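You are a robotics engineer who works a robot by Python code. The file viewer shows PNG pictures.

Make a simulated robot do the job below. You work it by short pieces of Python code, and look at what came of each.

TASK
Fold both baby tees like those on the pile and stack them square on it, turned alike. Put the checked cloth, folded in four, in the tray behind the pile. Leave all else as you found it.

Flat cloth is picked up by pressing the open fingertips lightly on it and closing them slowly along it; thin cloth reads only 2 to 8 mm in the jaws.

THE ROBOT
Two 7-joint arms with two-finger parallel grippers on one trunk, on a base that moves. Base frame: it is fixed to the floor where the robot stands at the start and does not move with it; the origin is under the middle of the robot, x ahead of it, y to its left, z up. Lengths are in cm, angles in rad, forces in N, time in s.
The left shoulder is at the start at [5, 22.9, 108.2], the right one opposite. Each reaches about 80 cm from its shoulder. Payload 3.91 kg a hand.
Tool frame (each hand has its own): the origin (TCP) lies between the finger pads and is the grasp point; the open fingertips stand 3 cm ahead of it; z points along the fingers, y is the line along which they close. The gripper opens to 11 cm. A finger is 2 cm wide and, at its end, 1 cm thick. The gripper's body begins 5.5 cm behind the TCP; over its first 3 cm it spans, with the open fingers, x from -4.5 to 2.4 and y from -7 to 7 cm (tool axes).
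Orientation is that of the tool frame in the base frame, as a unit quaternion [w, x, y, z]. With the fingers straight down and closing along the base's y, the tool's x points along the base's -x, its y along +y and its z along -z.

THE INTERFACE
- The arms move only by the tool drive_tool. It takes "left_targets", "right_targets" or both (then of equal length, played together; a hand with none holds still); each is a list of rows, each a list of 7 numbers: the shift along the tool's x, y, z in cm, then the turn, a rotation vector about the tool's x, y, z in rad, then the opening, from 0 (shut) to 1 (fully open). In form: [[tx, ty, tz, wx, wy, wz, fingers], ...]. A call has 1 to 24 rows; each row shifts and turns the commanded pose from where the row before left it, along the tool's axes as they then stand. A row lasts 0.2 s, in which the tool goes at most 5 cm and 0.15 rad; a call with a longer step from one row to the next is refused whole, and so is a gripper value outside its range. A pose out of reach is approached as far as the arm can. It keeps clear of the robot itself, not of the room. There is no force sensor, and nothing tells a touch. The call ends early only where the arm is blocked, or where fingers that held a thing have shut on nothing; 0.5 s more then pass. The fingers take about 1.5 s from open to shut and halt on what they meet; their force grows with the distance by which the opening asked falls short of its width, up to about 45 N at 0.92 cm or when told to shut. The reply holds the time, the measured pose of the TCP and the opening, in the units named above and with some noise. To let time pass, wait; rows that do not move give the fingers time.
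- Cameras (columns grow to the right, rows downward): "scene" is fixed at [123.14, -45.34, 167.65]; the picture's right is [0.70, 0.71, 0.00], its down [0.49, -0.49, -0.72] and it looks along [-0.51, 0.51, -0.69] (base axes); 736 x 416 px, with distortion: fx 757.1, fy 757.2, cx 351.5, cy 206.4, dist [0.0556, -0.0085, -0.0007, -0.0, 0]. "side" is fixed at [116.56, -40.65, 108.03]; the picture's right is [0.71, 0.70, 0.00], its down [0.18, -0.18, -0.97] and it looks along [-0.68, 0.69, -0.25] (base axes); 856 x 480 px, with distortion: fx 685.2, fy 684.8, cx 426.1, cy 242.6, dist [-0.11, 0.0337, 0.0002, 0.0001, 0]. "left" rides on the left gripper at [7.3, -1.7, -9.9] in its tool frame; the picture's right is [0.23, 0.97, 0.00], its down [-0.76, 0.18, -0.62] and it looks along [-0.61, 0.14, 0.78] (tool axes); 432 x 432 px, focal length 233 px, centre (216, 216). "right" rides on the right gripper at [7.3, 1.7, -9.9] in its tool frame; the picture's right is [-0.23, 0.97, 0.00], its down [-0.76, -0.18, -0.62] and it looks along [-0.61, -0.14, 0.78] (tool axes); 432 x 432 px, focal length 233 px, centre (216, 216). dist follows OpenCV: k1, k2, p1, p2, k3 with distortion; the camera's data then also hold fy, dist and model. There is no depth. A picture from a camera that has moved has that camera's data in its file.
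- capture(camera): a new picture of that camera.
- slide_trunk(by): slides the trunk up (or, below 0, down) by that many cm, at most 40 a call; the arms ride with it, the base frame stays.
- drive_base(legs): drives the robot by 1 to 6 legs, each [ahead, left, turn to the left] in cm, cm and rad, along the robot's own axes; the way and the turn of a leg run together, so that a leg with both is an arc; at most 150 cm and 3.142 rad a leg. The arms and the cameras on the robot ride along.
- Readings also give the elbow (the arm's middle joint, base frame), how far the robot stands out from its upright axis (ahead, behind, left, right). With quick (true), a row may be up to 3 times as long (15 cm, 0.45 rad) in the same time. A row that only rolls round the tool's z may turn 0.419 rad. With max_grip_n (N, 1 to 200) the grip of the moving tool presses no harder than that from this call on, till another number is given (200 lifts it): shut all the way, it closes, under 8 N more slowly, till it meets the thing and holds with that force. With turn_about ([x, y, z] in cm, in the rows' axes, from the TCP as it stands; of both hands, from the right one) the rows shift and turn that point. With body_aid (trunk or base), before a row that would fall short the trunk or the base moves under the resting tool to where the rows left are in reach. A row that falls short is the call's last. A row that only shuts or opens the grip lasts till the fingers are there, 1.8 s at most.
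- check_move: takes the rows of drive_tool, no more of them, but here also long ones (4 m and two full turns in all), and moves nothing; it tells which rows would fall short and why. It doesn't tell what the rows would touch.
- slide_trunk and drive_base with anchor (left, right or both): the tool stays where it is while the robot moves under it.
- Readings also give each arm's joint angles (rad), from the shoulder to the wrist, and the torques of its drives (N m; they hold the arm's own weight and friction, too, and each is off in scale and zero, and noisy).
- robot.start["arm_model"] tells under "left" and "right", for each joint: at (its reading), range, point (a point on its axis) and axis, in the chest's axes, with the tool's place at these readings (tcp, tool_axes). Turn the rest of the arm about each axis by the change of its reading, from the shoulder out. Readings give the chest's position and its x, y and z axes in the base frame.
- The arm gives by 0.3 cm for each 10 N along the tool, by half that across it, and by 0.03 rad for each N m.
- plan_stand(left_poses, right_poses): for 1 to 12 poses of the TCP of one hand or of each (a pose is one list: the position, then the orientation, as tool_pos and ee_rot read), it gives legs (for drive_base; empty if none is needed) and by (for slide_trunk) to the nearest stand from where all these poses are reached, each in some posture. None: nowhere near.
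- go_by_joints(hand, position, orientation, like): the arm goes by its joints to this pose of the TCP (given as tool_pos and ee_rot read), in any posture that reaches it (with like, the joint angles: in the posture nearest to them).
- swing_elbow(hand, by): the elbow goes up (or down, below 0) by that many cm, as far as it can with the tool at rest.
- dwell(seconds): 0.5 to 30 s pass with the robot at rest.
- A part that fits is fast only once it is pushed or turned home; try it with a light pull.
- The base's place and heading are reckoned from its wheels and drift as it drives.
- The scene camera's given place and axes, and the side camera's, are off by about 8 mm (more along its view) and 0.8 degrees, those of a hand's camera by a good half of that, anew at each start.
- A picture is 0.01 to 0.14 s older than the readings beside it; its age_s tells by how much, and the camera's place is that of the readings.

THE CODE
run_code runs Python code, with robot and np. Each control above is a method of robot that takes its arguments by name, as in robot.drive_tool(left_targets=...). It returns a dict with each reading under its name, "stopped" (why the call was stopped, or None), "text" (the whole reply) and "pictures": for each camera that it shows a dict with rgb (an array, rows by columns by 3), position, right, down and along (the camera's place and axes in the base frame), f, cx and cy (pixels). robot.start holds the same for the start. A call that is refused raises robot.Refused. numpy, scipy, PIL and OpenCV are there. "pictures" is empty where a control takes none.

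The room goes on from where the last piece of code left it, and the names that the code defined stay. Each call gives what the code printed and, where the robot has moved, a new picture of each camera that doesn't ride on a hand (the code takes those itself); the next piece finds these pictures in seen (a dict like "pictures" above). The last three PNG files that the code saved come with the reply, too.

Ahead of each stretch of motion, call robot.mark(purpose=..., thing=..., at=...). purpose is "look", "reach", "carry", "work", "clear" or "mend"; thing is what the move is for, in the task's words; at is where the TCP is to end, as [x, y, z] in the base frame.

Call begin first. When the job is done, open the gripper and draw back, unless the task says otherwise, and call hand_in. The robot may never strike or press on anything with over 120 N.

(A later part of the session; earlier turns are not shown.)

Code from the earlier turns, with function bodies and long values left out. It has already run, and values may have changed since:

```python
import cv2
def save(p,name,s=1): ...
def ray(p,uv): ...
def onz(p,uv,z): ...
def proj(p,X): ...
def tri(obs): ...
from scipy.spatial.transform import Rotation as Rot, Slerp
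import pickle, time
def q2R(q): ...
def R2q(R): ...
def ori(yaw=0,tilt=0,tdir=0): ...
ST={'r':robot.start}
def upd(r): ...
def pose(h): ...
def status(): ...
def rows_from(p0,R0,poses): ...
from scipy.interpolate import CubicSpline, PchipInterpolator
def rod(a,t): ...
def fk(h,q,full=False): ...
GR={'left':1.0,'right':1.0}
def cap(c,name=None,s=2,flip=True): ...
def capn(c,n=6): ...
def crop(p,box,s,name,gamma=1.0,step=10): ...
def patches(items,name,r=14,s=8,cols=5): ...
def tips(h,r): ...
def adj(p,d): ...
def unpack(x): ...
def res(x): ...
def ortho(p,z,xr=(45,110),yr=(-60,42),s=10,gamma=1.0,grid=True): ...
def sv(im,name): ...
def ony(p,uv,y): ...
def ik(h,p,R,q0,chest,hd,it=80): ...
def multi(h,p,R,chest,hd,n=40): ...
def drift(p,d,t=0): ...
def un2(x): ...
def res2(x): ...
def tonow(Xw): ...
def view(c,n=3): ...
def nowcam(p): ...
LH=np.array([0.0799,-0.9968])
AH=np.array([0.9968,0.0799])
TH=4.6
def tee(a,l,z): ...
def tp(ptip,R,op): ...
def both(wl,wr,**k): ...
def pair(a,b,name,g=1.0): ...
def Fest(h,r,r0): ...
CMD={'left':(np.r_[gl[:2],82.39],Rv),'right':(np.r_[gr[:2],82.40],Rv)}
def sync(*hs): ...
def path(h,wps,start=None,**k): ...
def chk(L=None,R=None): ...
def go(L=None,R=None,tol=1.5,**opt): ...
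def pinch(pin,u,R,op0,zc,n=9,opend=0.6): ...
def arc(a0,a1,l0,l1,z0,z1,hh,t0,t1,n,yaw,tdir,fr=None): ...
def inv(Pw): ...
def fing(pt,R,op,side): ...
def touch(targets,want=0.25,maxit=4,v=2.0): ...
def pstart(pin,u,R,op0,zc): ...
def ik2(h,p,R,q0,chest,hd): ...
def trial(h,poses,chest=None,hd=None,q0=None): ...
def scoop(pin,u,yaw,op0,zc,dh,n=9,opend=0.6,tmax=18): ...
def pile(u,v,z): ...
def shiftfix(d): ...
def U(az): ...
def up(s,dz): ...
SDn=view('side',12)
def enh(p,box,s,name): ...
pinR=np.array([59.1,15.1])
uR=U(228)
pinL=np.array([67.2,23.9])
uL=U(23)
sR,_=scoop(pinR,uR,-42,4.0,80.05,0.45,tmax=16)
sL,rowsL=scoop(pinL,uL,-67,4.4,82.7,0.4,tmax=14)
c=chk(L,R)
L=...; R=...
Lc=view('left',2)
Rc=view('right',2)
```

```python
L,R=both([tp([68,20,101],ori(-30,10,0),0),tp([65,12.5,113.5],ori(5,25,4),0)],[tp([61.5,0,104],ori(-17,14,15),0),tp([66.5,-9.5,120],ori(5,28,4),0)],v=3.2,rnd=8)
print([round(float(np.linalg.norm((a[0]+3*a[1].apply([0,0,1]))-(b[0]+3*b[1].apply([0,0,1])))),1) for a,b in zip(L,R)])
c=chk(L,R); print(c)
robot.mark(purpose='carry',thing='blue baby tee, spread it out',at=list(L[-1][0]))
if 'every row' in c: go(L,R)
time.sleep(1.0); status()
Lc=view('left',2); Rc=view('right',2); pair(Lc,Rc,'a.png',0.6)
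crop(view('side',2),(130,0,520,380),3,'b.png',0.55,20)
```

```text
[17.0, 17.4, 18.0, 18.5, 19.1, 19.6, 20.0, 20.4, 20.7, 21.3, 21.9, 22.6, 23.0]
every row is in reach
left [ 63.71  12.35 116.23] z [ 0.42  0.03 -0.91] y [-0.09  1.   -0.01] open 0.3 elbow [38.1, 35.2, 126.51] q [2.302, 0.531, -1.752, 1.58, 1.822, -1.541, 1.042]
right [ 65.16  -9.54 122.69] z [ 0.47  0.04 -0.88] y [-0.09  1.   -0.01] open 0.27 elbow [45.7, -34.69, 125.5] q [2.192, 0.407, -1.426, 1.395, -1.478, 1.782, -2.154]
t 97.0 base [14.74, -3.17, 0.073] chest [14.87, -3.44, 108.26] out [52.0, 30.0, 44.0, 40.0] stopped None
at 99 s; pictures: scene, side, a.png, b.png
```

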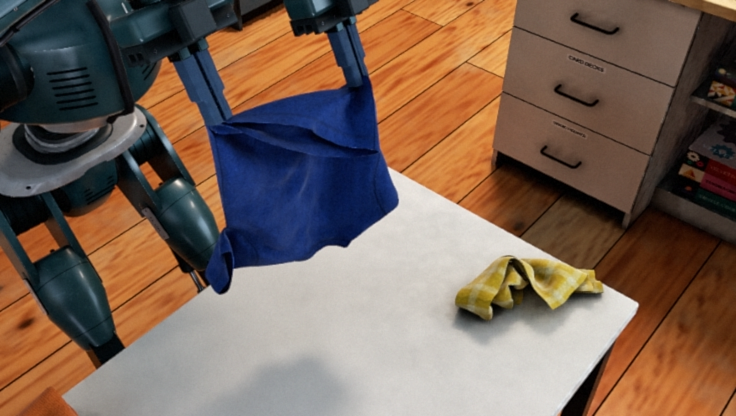

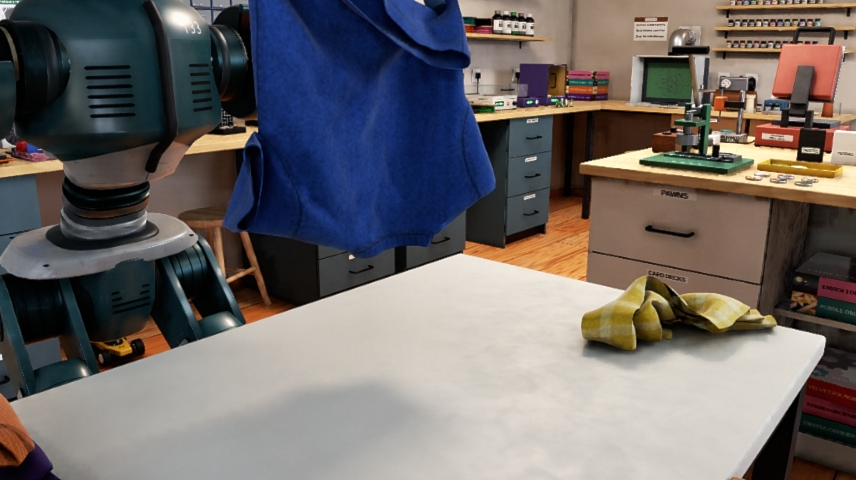

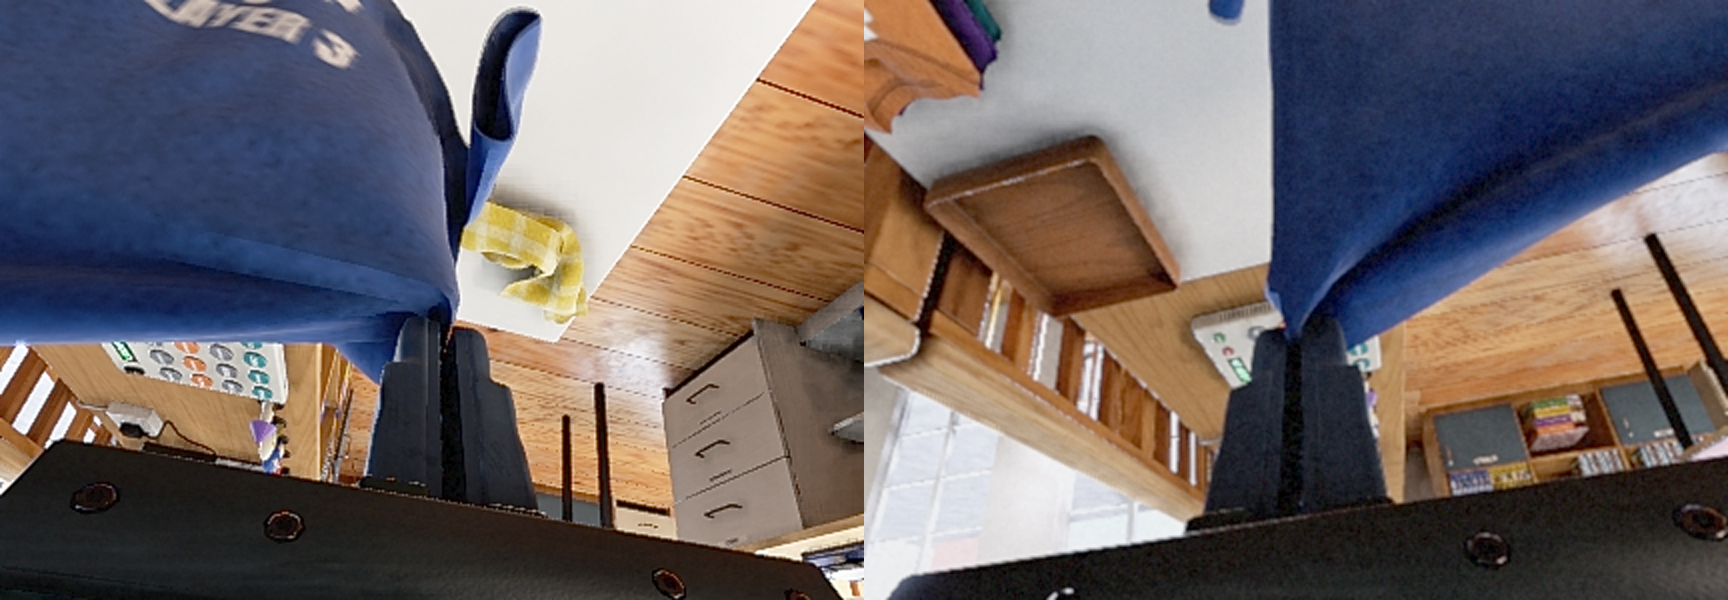

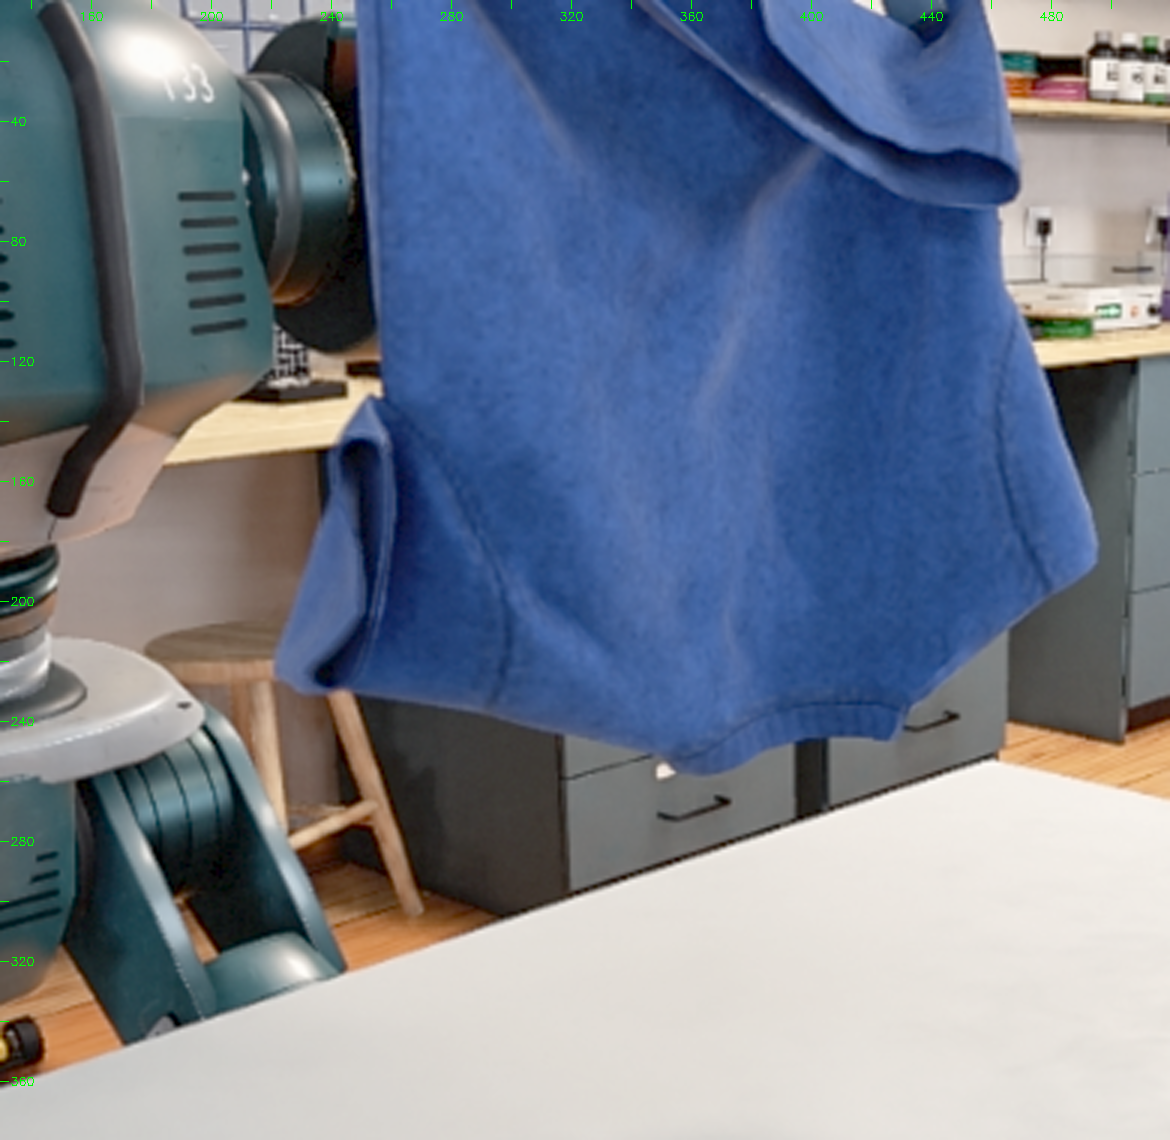

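```python
SDn=view('side',2); SCn=view('scene',2); Lc=view('left',1)
crop(SCn,(190,60,420,310),4,'a.png',0.55,20)
for nm,a,b in [('neck R',(304,260),(364,257)),('neck L',(346,247),(428,246)),('sleeve L bend',(398,203),(495,186)),('sleeve R tip',(219,294),(236,231)),('hem corner',(379,152),(470,62)),('armpit L',(382,158),(465,97))]:
    print(nm,*tri([(SCn,a),(SDn,b)]))
for z in (102,99,96,93): print(z,onz(Lc,[(246,70),(265,5),(234,112)],z))
```

```text
neck R [65.1   1.6  88.62] [0.16, 0.16]
neck L [68.06  7.45 89.23] [0.12, 0.12]
sleeve L bend [70.99 14.76 95.03] [0.04, 0.04]
sleeve R tip [ 65.96 -13.19  94.07] [0.09, 0.09]
hem corner [ 72.06   9.28 107.95] [0.04, 0.04]
armpit L [ 69.95  11.57 104.47] [0.37, 0.37]
102 [[ 65.11  13.81 102.  ]
 [ 60.63  13.27 102.  ]
 [ 69.43  14.36 102.  ]]
99 [[66.81 14.39 99.  ]
 [61.66 13.76 99.  ]
 [71.77 15.02 99.  ]]
96 [[68.51 14.96 96.  ]
 [62.7  14.26 96.  ]
 [74.11 15.67 96.  ]]
93 [[70.21 15.54 93.  ]
 [63.74 14.75 93.  ]
 [76.45 16.33 93.  ]]
at 102 s; pictures: a.png
```

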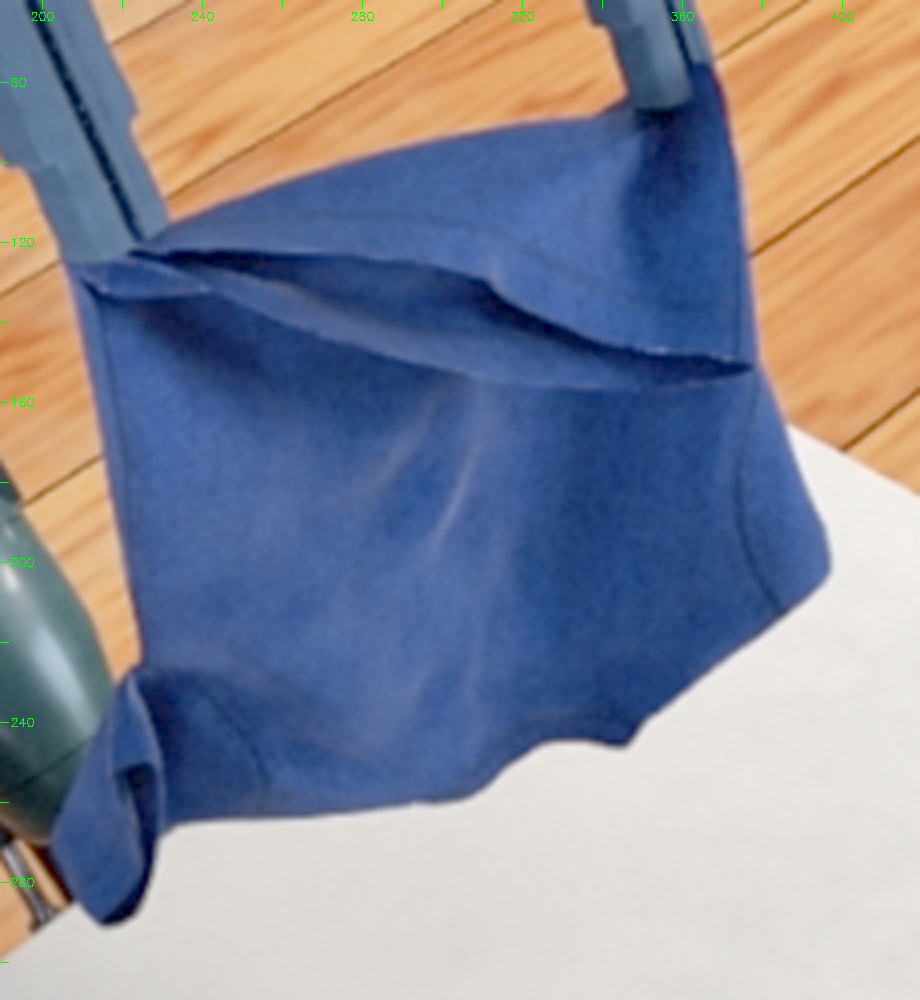

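```python
robot.mark(purpose='carry',thing='blue baby tee, lay it flat, back up',at=[57.5,-17.5,84])
r=upd(robot.drive_base(legs=[[8.0,-3.0,0]])); sync(); status()
HB=np.array([55.3,-6.5]); VH=-LH
def bf(s,v,z): return np.r_[HB+s*AH+v*VH,z]
def leanR(fw,side):
    """fingers leaned fw deg forward and side deg to the left"""
    return Rot.from_rotvec(np.r_[AH,0]*np.radians(side))*ori(TH,fw,TH)
kp=[(40,5.5,116,0,38,0),(38.5,5,111,0,38,0),(32,2,105.5,12,33,2),(24,-1,98.5,28,26,5),(13,-0.3,89.5,52,16,9),(5,0,84,75,9,12),(1.3,0,81.2,90,6,14)]
wl=[];wr=[]
for s,v,z,ph,fw,sd in kp:
    ph=np.radians(ph)
    wr.append(tp(bf(s,v-11.5,z),leanR(fw,sd),0)); wl.append(tp(bf(s+6.7*np.sin(ph),v+10.8,z-6.7*np.cos(ph)),leanR(fw,-sd),0))
def sync2(wl,wr,ns):
    L=[];R=[];sl=CMD['left'];sr=CMD['right']
    Tk=np.r_[0,np.cumsum(ns)]; out=[]
    for h,w in (('left',wl),('right',wr)):
        Pp=np.array([CMD[h][0]]+[x[0] for x in w]); sp=PchipInterpolator(Tk,Pp); sl=Slerp(Tk,Rot.concatenate([CMD[h][1]]+[x[1] for x in w])); g=[GR[h]]+[x[2] for x in w]
        out.append([(sp(t),sl(t),float(np.interp(t,Tk,g))) for t in range(1,int(Tk[-1])+1)])
    return out
def steps(h,ps): 
    r=np.array(rows_from(*CMD[h],ps)); return round(np.linalg.norm(r[:,:3],axis=1).max(),2),round(np.linalg.norm(r[:,3:6],axis=1).max(),3)
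L,R=sync2(wl,wr,[9,3,3,4,4,4,3]); print(len(L),steps('left',L),steps('right',R))
c=chk(L,R); print(c)
if 'every row' in c:
    go(L[:9],R[:9]); time.sleep(0.5); go(L[9:],R[9:])
status()
Lc=view('left',2); Rc=view('right',2); pair(Lc,Rc,'a.png',0.6)
SDn=view('side',3); SCn=view('scene',3)
sv(np.hstack([ortho(SCn,80.3,xr=(48,102),yr=(-30,26),s=13,gamma=0.6),ortho(SDn,80.3,xr=(48,102),yr=(-30,26),s=13,gamma=0.6)]),'b.png')
```

```text
left [ 71.94   9.96 116.15] z [ 0.42  0.03 -0.91] y [-0.08  1.   -0.01] open 0.3 elbow [46.31, 32.79, 126.48] q [2.3, 0.532, -1.754, 1.58, 1.822, -1.539, 1.038]
right [ 73.36 -11.99 122.6 ] z [ 0.47  0.03 -0.88] y [-0.08  1.   -0.01] open 0.27 elbow [53.89, -37.09, 125.5] q [2.192, 0.407, -1.428, 1.398, -1.482, 1.784, -2.15]
t 103.8 base [23.09, -6.09, 0.068] chest [23.06, -5.84, 108.25] out [52.0, 30.0, 44.0, 40.0] stopped None
30 (np.float64(4.12), np.float64(0.047)) (np.float64(4.17), np.float64(0.047))
every row is in reach
left [61.93  5.59 84.13] z [ 0.13 -0.23 -0.96] y [-0.08  0.97 -0.24] open 0.3 elbow [50.3, 36.81, 112.62] q [1.772, 0.667, -2.004, 2.079, 1.487, -0.967, 1.438]
right [ 57.15 -18.59  84.12] z [ 0.08  0.25 -0.97] y [-0.08  0.97  0.24] open 0.27 elbow [50.21, -51.42, 111.71] q [1.796, 0.963, -2.058, 2.358, -1.761, 1.009, -1.73]
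t 112.8 base [23.13, -6.11, 0.068] chest [23.06, -5.85, 108.3] out [44.0, 30.0, 48.0, 54.0] stopped None
at 113 s; pictures: scene, side, a.png, b.png
```

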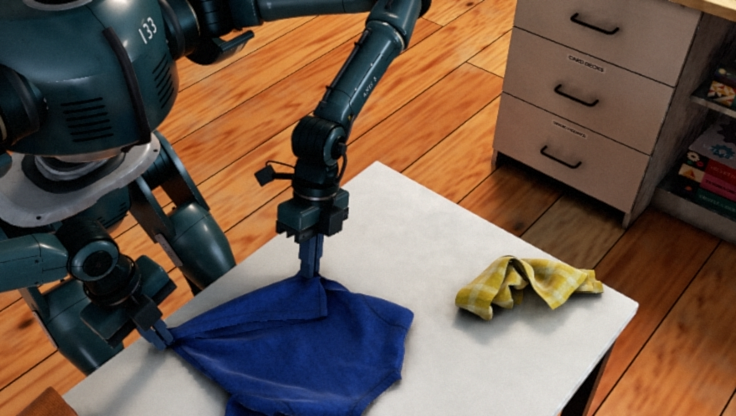

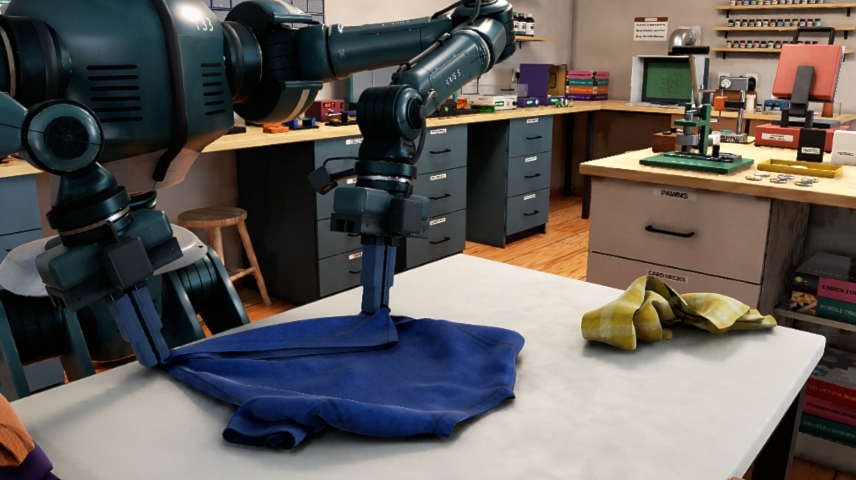

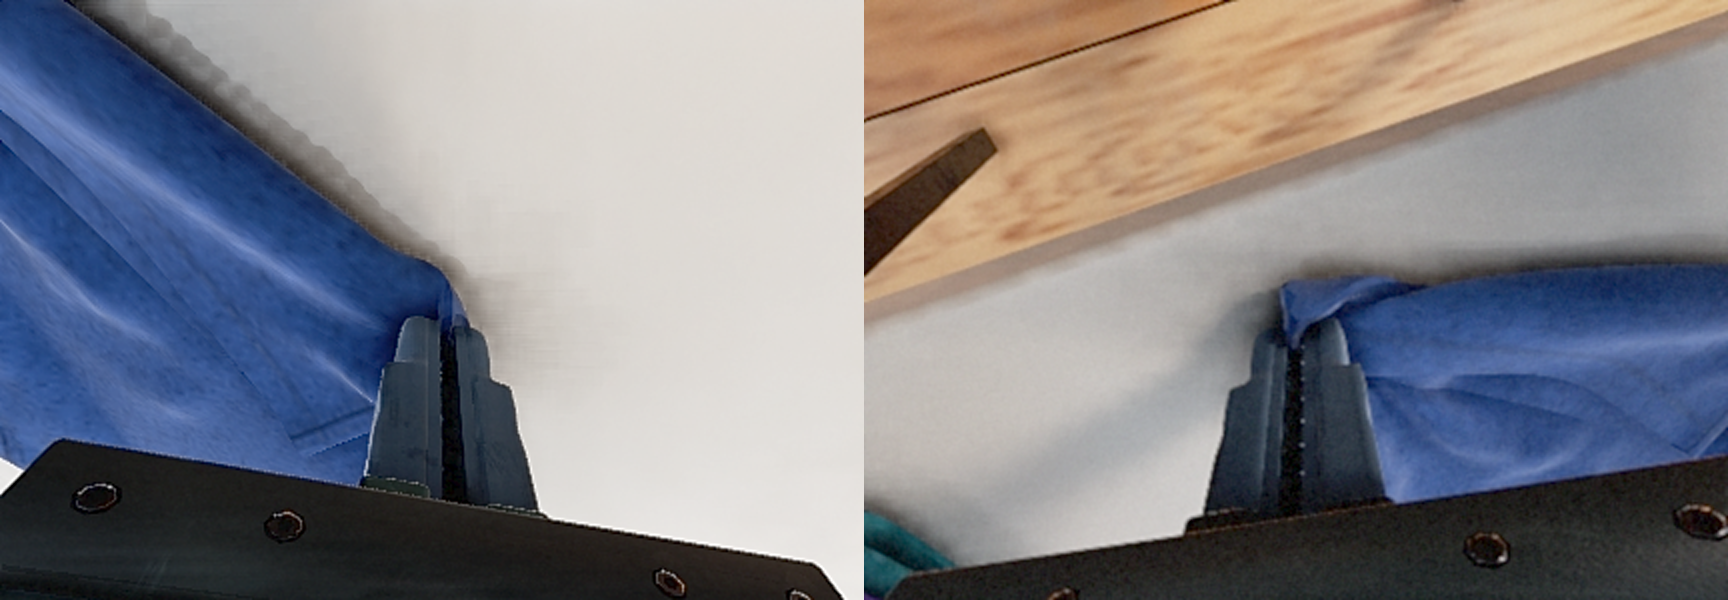

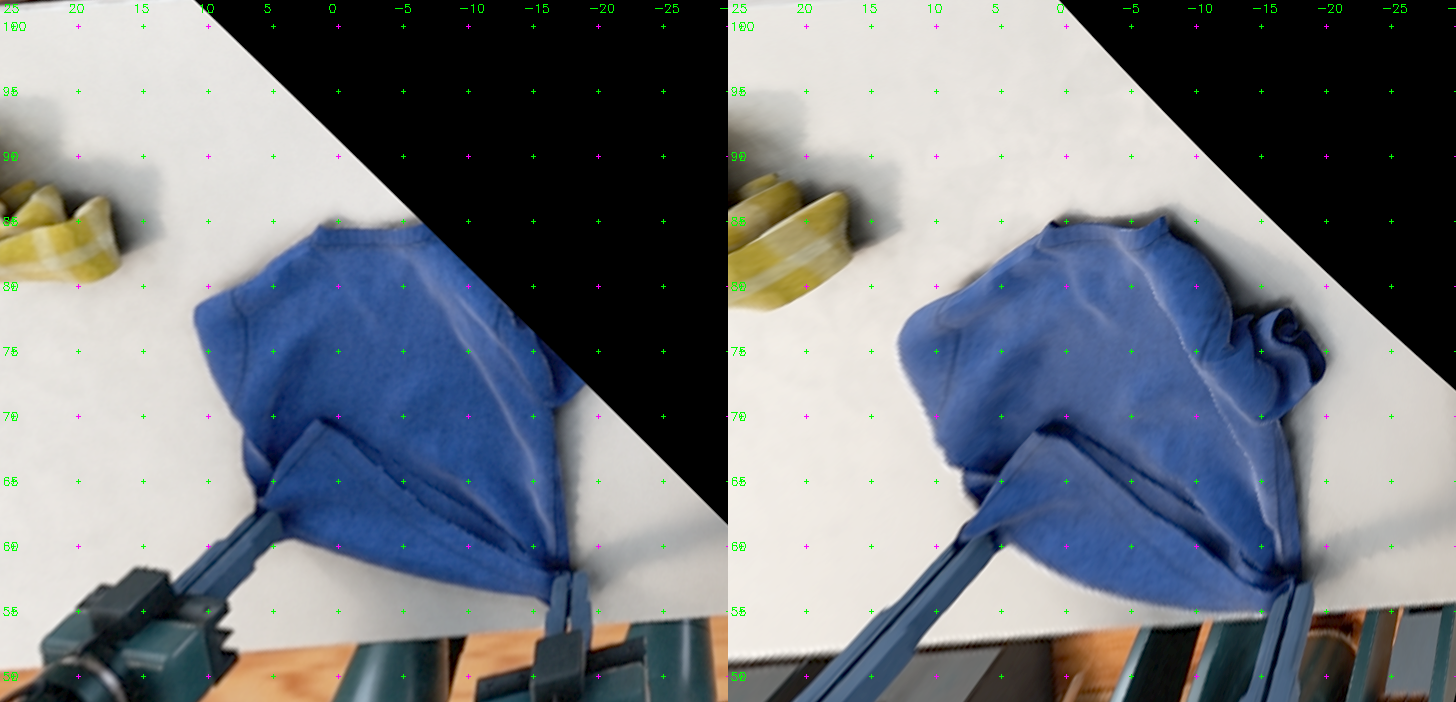

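```python
SDn=view('side',8); SCn=view('scene',8)
crop(SDn,(130,290,550,465),4,'a.png',0.5,20); crop(SCn,(140,255,430,416),5,'b.png',0.5,20)
it=[]
for p in (SCn,SDn):
    for h in ('left','right'):
        Xt=pose(h)[0]+pose(h)[1].apply([0,0,3]); it.append((dict(p,rgb=((p['rgb']/255.)**0.5*255).astype(np.uint8)),proj(p,Xt)[0],h))
patches(it,'c.png',r=22,s=6,cols=4)
```

```text
at 113 s; pictures: a.png, b.png, c.png
```

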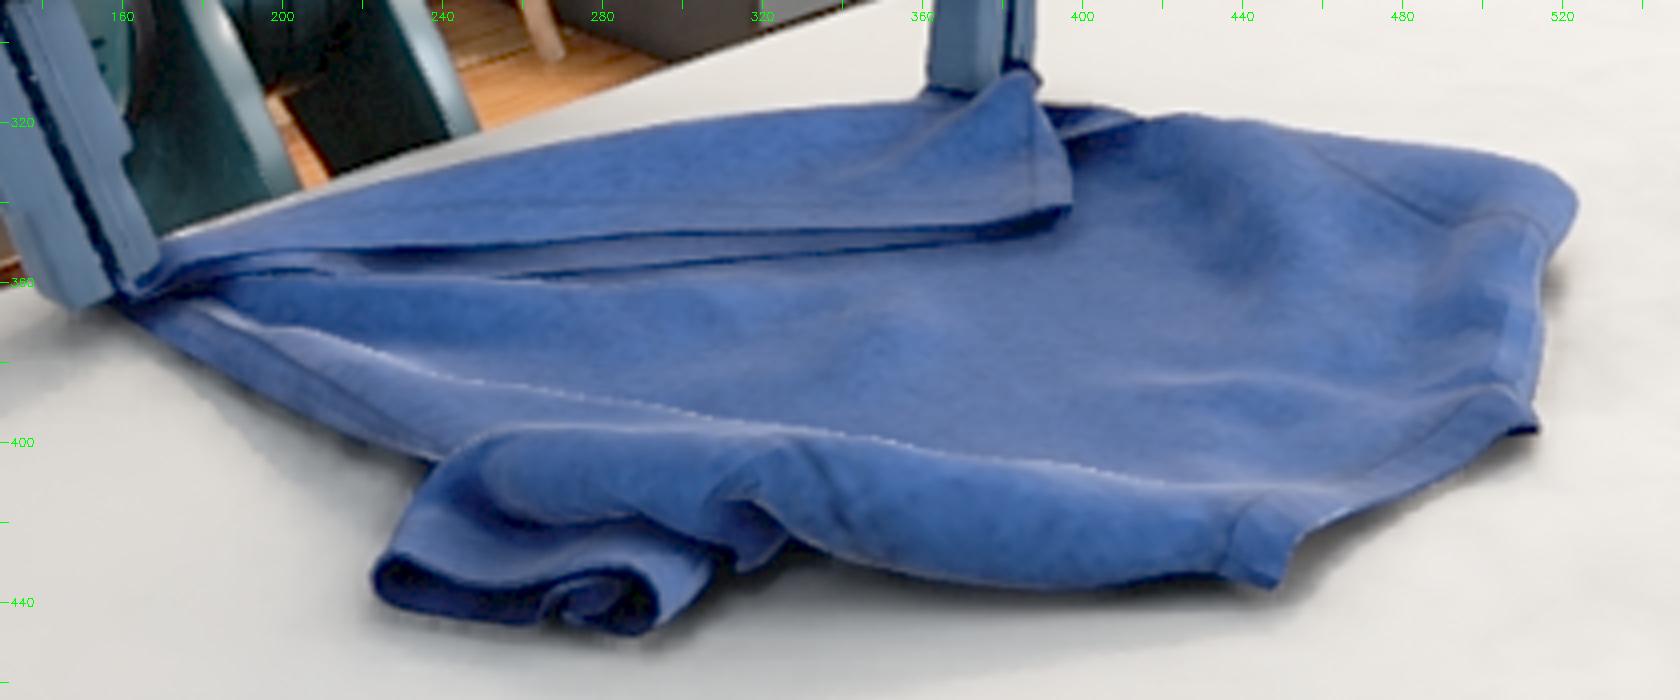

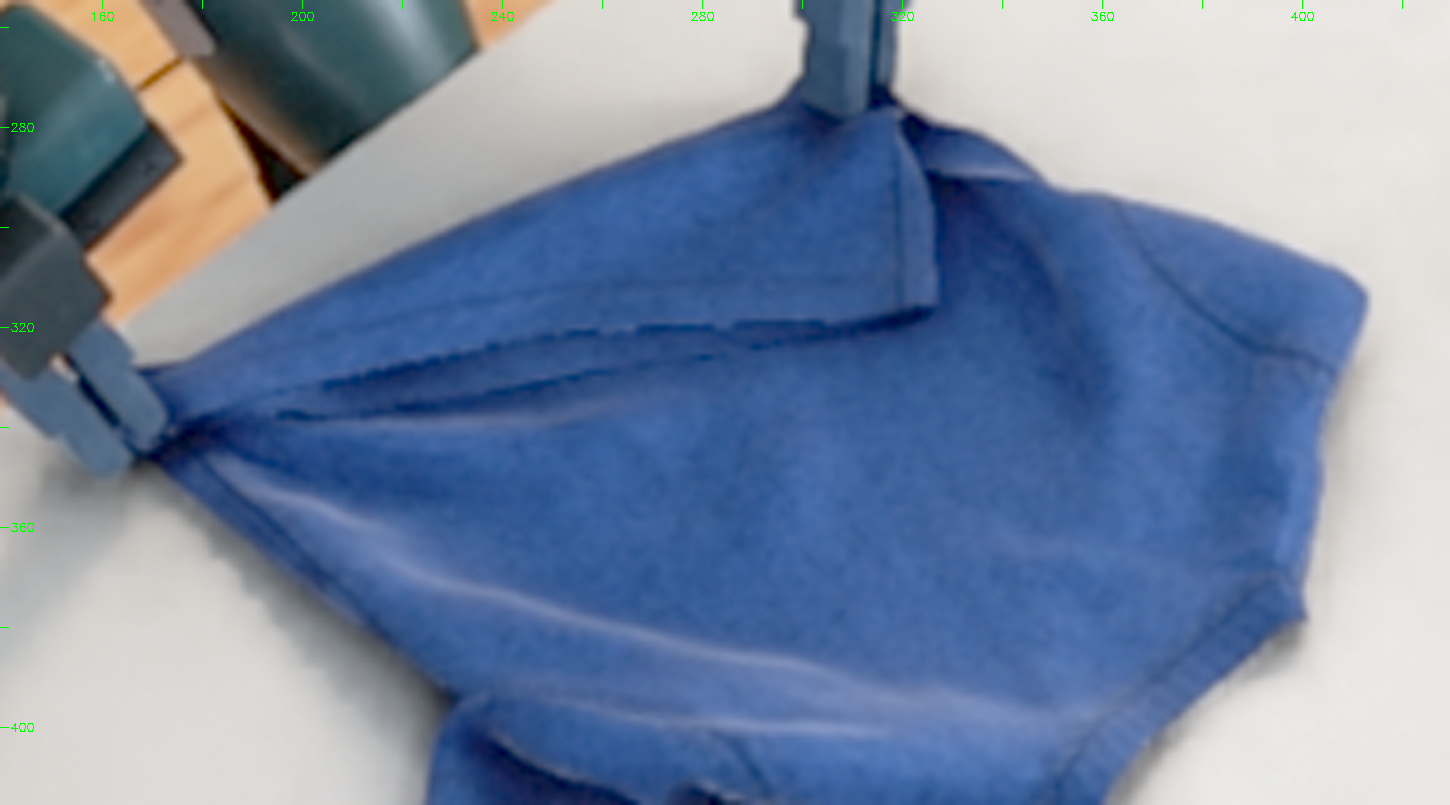

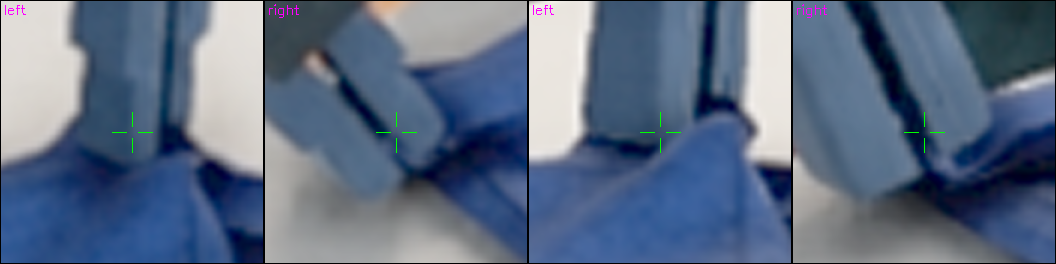

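```python
shiftfix([-0.25,0.1])
SDn=view('side',3); SCn=view('scene',3)
Xc,e=tri([(SCn,(326.5,315.5)),(SDn,(397.5,341))]); print('flap corner',Xc,e)
p,R0_=CMD['left']; t0=p+R0_.apply([0,0,3])
L=[tp(t0,R0_,1.6),tp(t0+[0,0,0.5],R0_,3.2),tp(t0+[0,0.2,1.8],R0_,4.2)]
L+=path('left',[tp(t0+[0.5,0,5.5],ori(-10,6,-80),4.2),tp([68.3,1.2,86.5],ori(-100,3,170),4.0)],start=L[-1][:2],g0=L[-1][2],w=0.14)
c=chk(L); print(len(L),c)
robot.mark(purpose='mend',thing='blue baby tee, flapped hem corner',at=list(L[-1][0]))
if 'every row' in c: go(L)
status()
Lc=view('left',3); SDn=view('side',4); pair(Lc,Lc,'a.png',0.55)
crop(SDn,(300,280,540,420),6,'b.png',0.5,20)
sv(ortho(Lc,81.3,xr=(52,80),yr=(-14,14),s=28,gamma=0.55),'c.png')
```

```text
flap corner [69.93  1.33 81.03] [0.0, 0.0]
18 every row is in reach
left [68.37  1.15 89.56] z [-0.05  0.01 -1.  ] y [ 0.98 -0.17 -0.05] open 4.17 elbow [55.49, 27.21, 113.2] q [1.747, 0.319, -1.794, 1.574, 1.784, -1.435, -0.597]
right [ 57.14 -18.6   84.12] z [ 0.08  0.25 -0.97] y [-0.08  0.97  0.24] open 0.27 elbow [50.21, -51.42, 111.71] q [1.794, 0.963, -2.059, 2.358, -1.761, 1.011, -1.731]
t 117.1 base [23.13, -6.1, 0.068] chest [23.08, -5.81, 108.31] out [52.0, 30.0, 37.0, 54.0] stopped None
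at 117 s; pictures: scene, side, a.png, b.png, c.png
```

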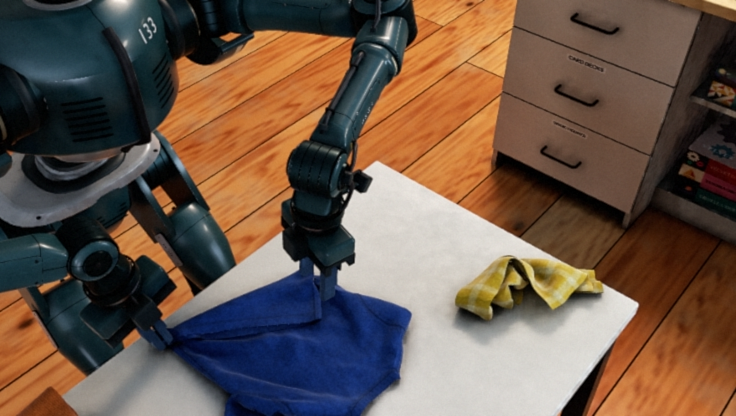

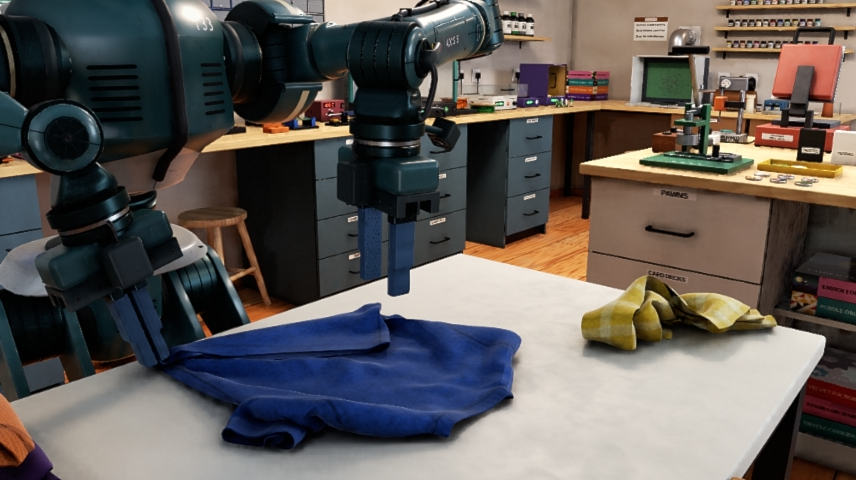

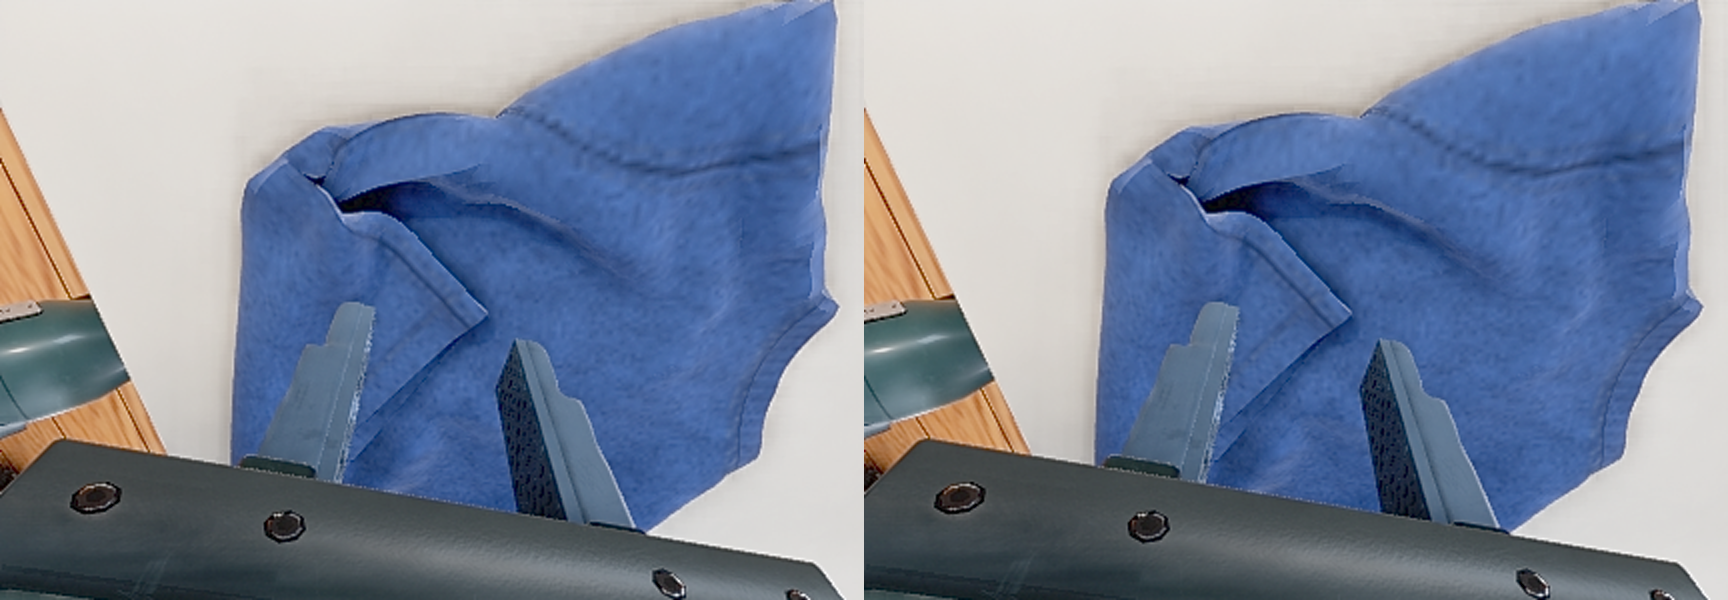

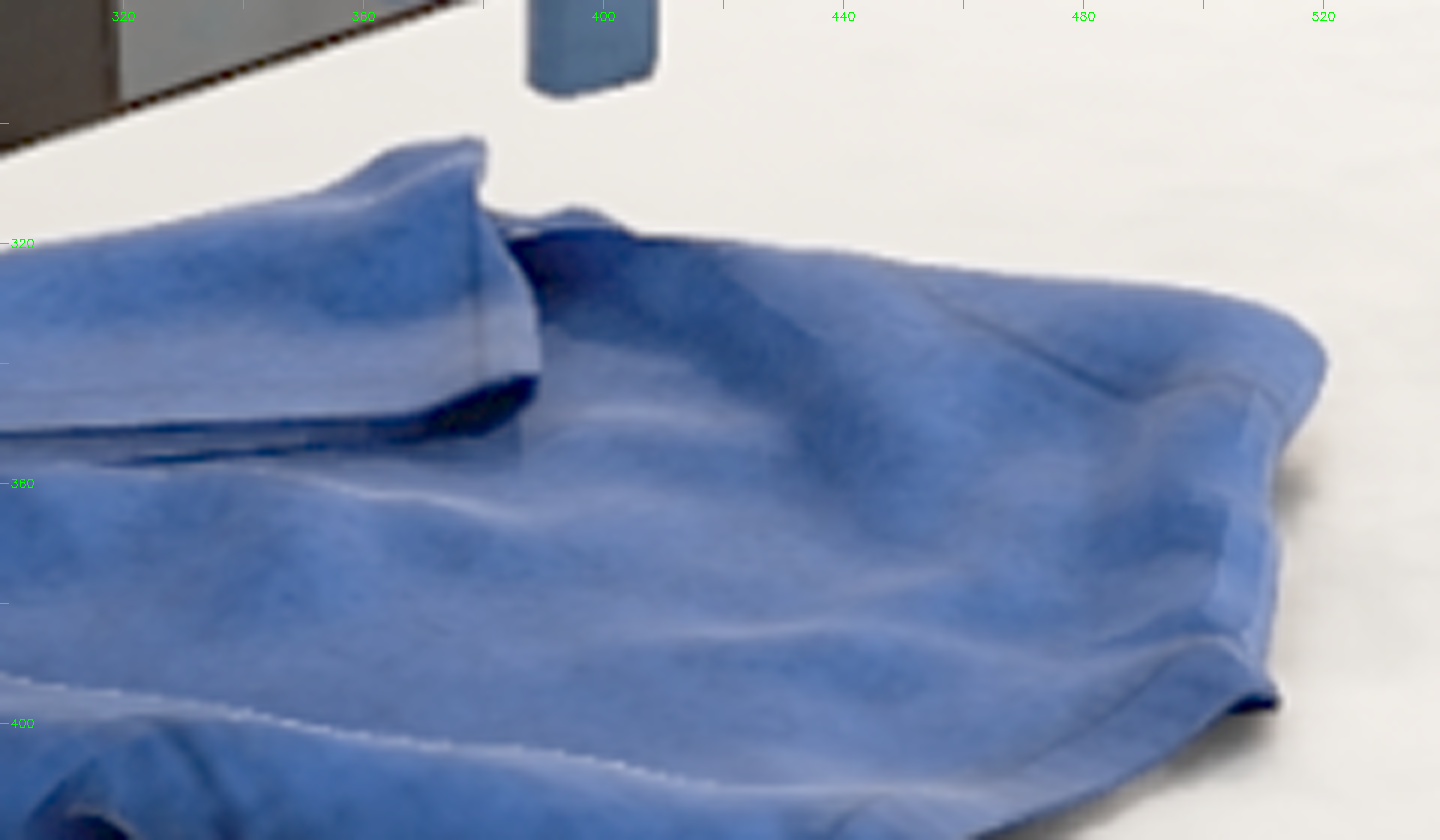

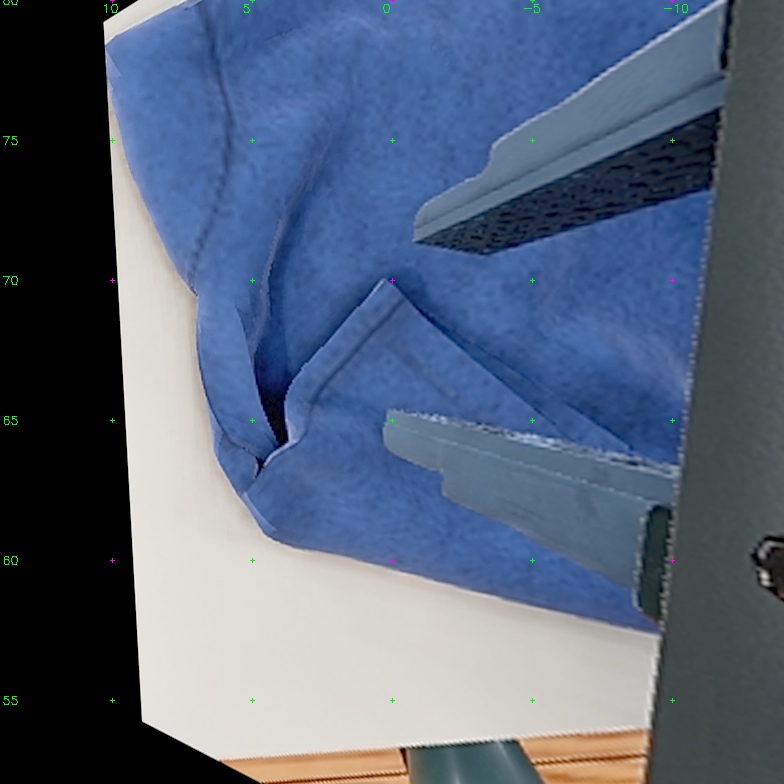

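```python
Xc,e=tri([(SDn,(389.3,342)),(Lc,(243.5,157))]); print(Xc,e)
pinL=Xc[:2]+U(172)*3.3; uL=U(-8)
sL,L=scoop(pinL,uL,-98,4.1,80.72,0.2,tmax=10)
go(path('left',[sL],v=2.2)); print('held up',pose('left')[0][2]-CMD['left'][0][2])
Lc0=view('left',1)
go(L); status()
if ST['r']['left_opening']>0.12:
    go(path('left',[tp(np.r_[pinL+U(172)*2.0,86.0],ori(-95,0,0),0)],v=2))
Lc=view('left',2); pair(Lc0,Lc,'a.png',0.55); print(ST['r']['left_opening'])
crop(view('side',3),(240,250,540,420),5,'b.png',0.5,20)
```

```text
[70.04  0.18 81.29] [0.03, 0.03]
held up -0.017300150488054555
left [67.36  0.59 83.69] z [-0.12  0.02 -0.99] y [ 0.98 -0.14 -0.12] open 0.24 elbow [56.2, 26.0, 110.21] q [1.658, 0.276, -1.864, 1.527, 1.78, -1.372, -0.578]
right [ 57.14 -18.62  84.12] z [ 0.08  0.25 -0.97] y [-0.08  0.97  0.24] open 0.27 elbow [50.08, -51.4, 111.6] q [1.799, 0.963, -2.056, 2.358, -1.756, 1.012, -1.733]
t 122.0 base [23.13, -6.11, 0.068] chest [23.07, -5.83, 108.16] out [52.0, 30.0, 36.0, 54.0] stopped None
0.21
at 123 s; pictures: scene, side, a.png, b.png
```

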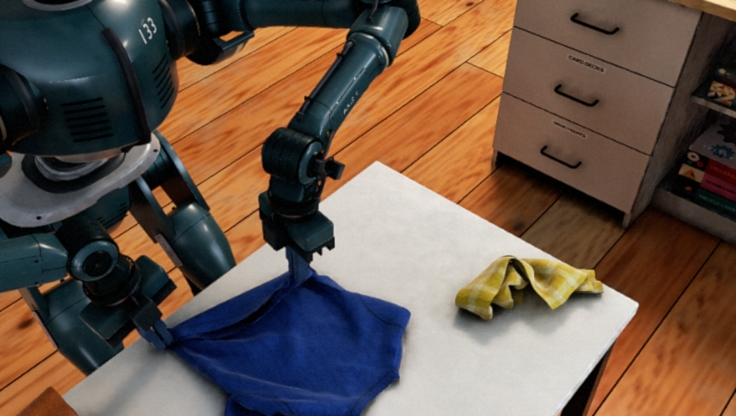

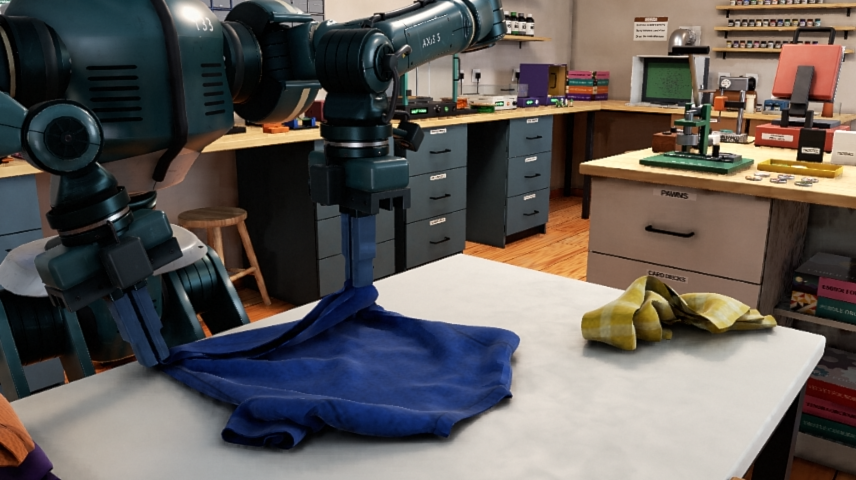

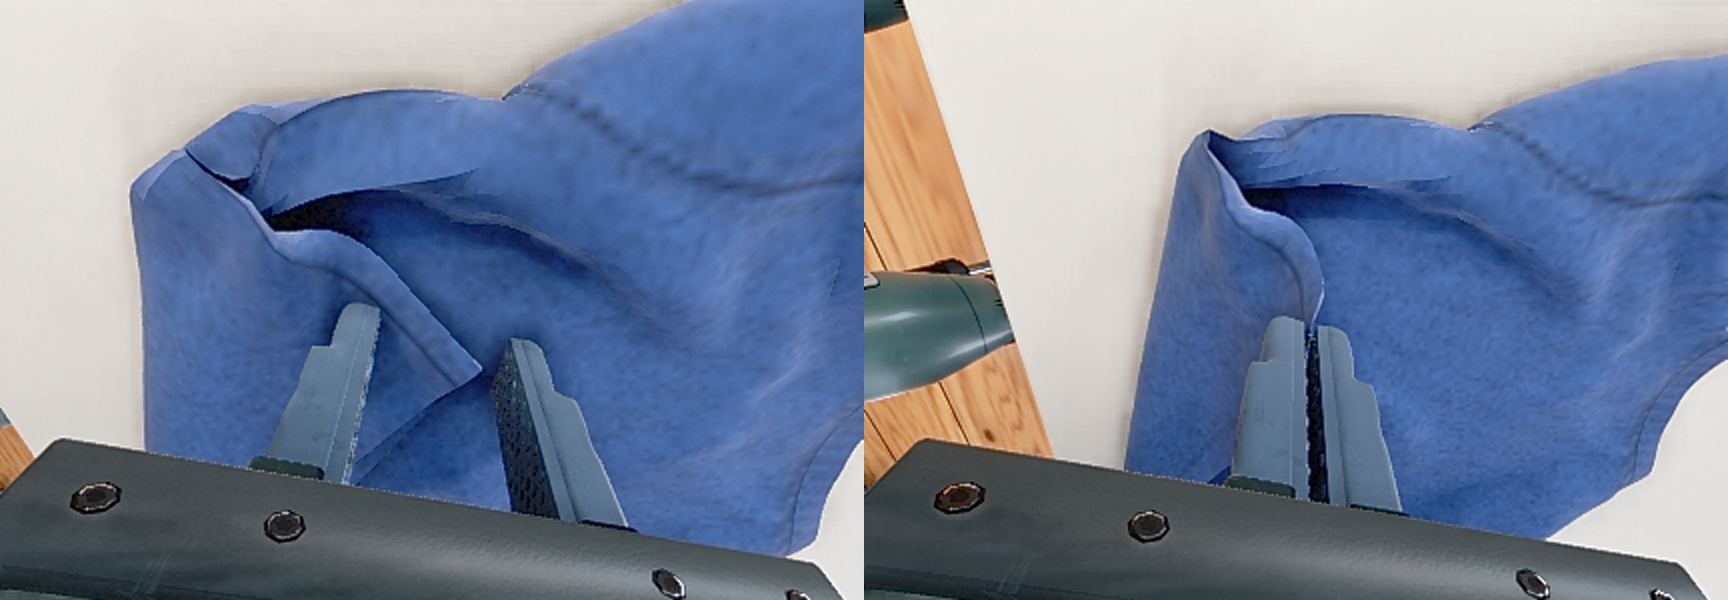

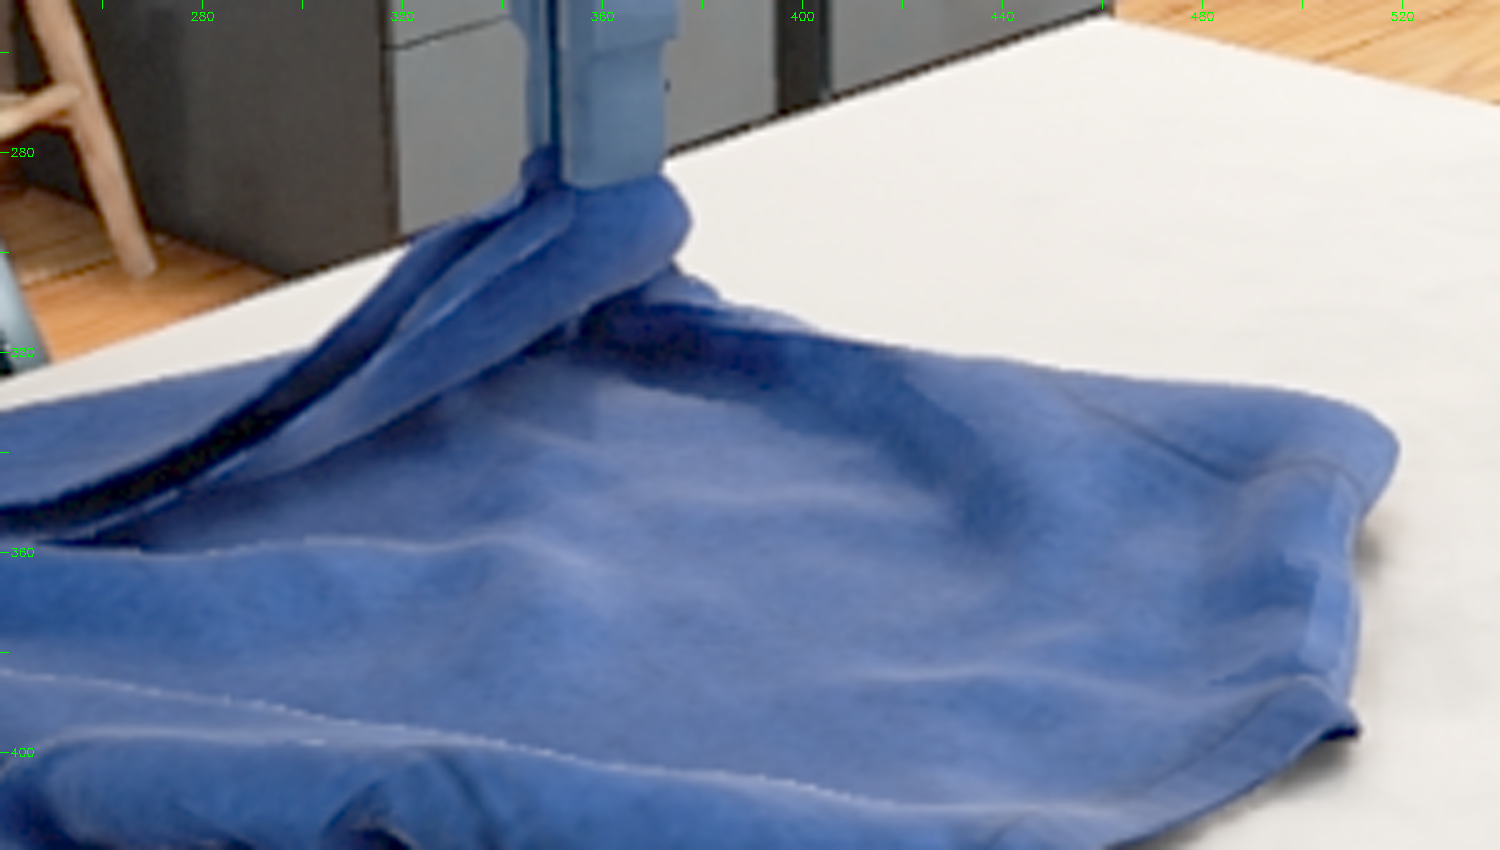

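```python
HB=np.array([56.0,-5.5])
def leanL(fw,side): return Rot.from_rotvec(np.r_[AH,0]*np.radians(side))*ori(TH-90,fw,TH)
wl=[tp(bf(9,8.6,95),leanL(8,-10),0),tp(bf(19,11.2,106),leanL(22,-14),0),tp(bf(31,11.4,114.5),leanL(38,-14),0)]
wr=[tp(bf(7,-11.6,93),leanR(14,14),0),tp(bf(19,-9.8,106),leanR(26,12),0),tp(bf(31,-9.6,114.5),leanR(38,10),0)]
L,R=sync2(wl,wr,[5,5,5]); print(steps('left',L),steps('right',R)); c=chk(L,R); print(c)
robot.mark(purpose='mend',thing='blue baby tee, spread it out',at=list(L[-1][0]))
if 'every row' in c: go(L,R)
time.sleep(0.8); status()
Lc=view('left',1); Rc=view('right',1); pair(Lc,Rc,'a.png',0.55)
SDn=view('side',1); SCn=view('scene',1)
crop(SDn,(250,0,720,440),2,'b.png',0.55,20)
```

```text
(np.float64(3.32), np.float64(0.057)) (np.float64(3.7), np.float64(0.042))
every row is in reach
left [ 84.     8.74 116.87] z [ 0.63 -0.14 -0.77] y [0.77 0.21 0.6 ] open 0.21 elbow [50.8, 30.5, 122.29] q [2.086, 0.442, -1.637, 1.267, 1.597, -1.264, -0.6]
right [ 85.75 -13.09 116.95] z [ 0.6   0.18 -0.78] y [-0.08  0.98  0.17] open 0.27 elbow [54.88, -38.0, 123.6] q [2.142, 0.438, -1.73, 1.246, -1.489, 1.251, -2.255]
t 126.8 base [23.13, -6.11, 0.068] chest [23.06, -5.82, 108.21] out [65.0, 30.0, 41.0, 41.0] stopped None
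at 129 s; pictures: scene, side, a.png, b.png
```

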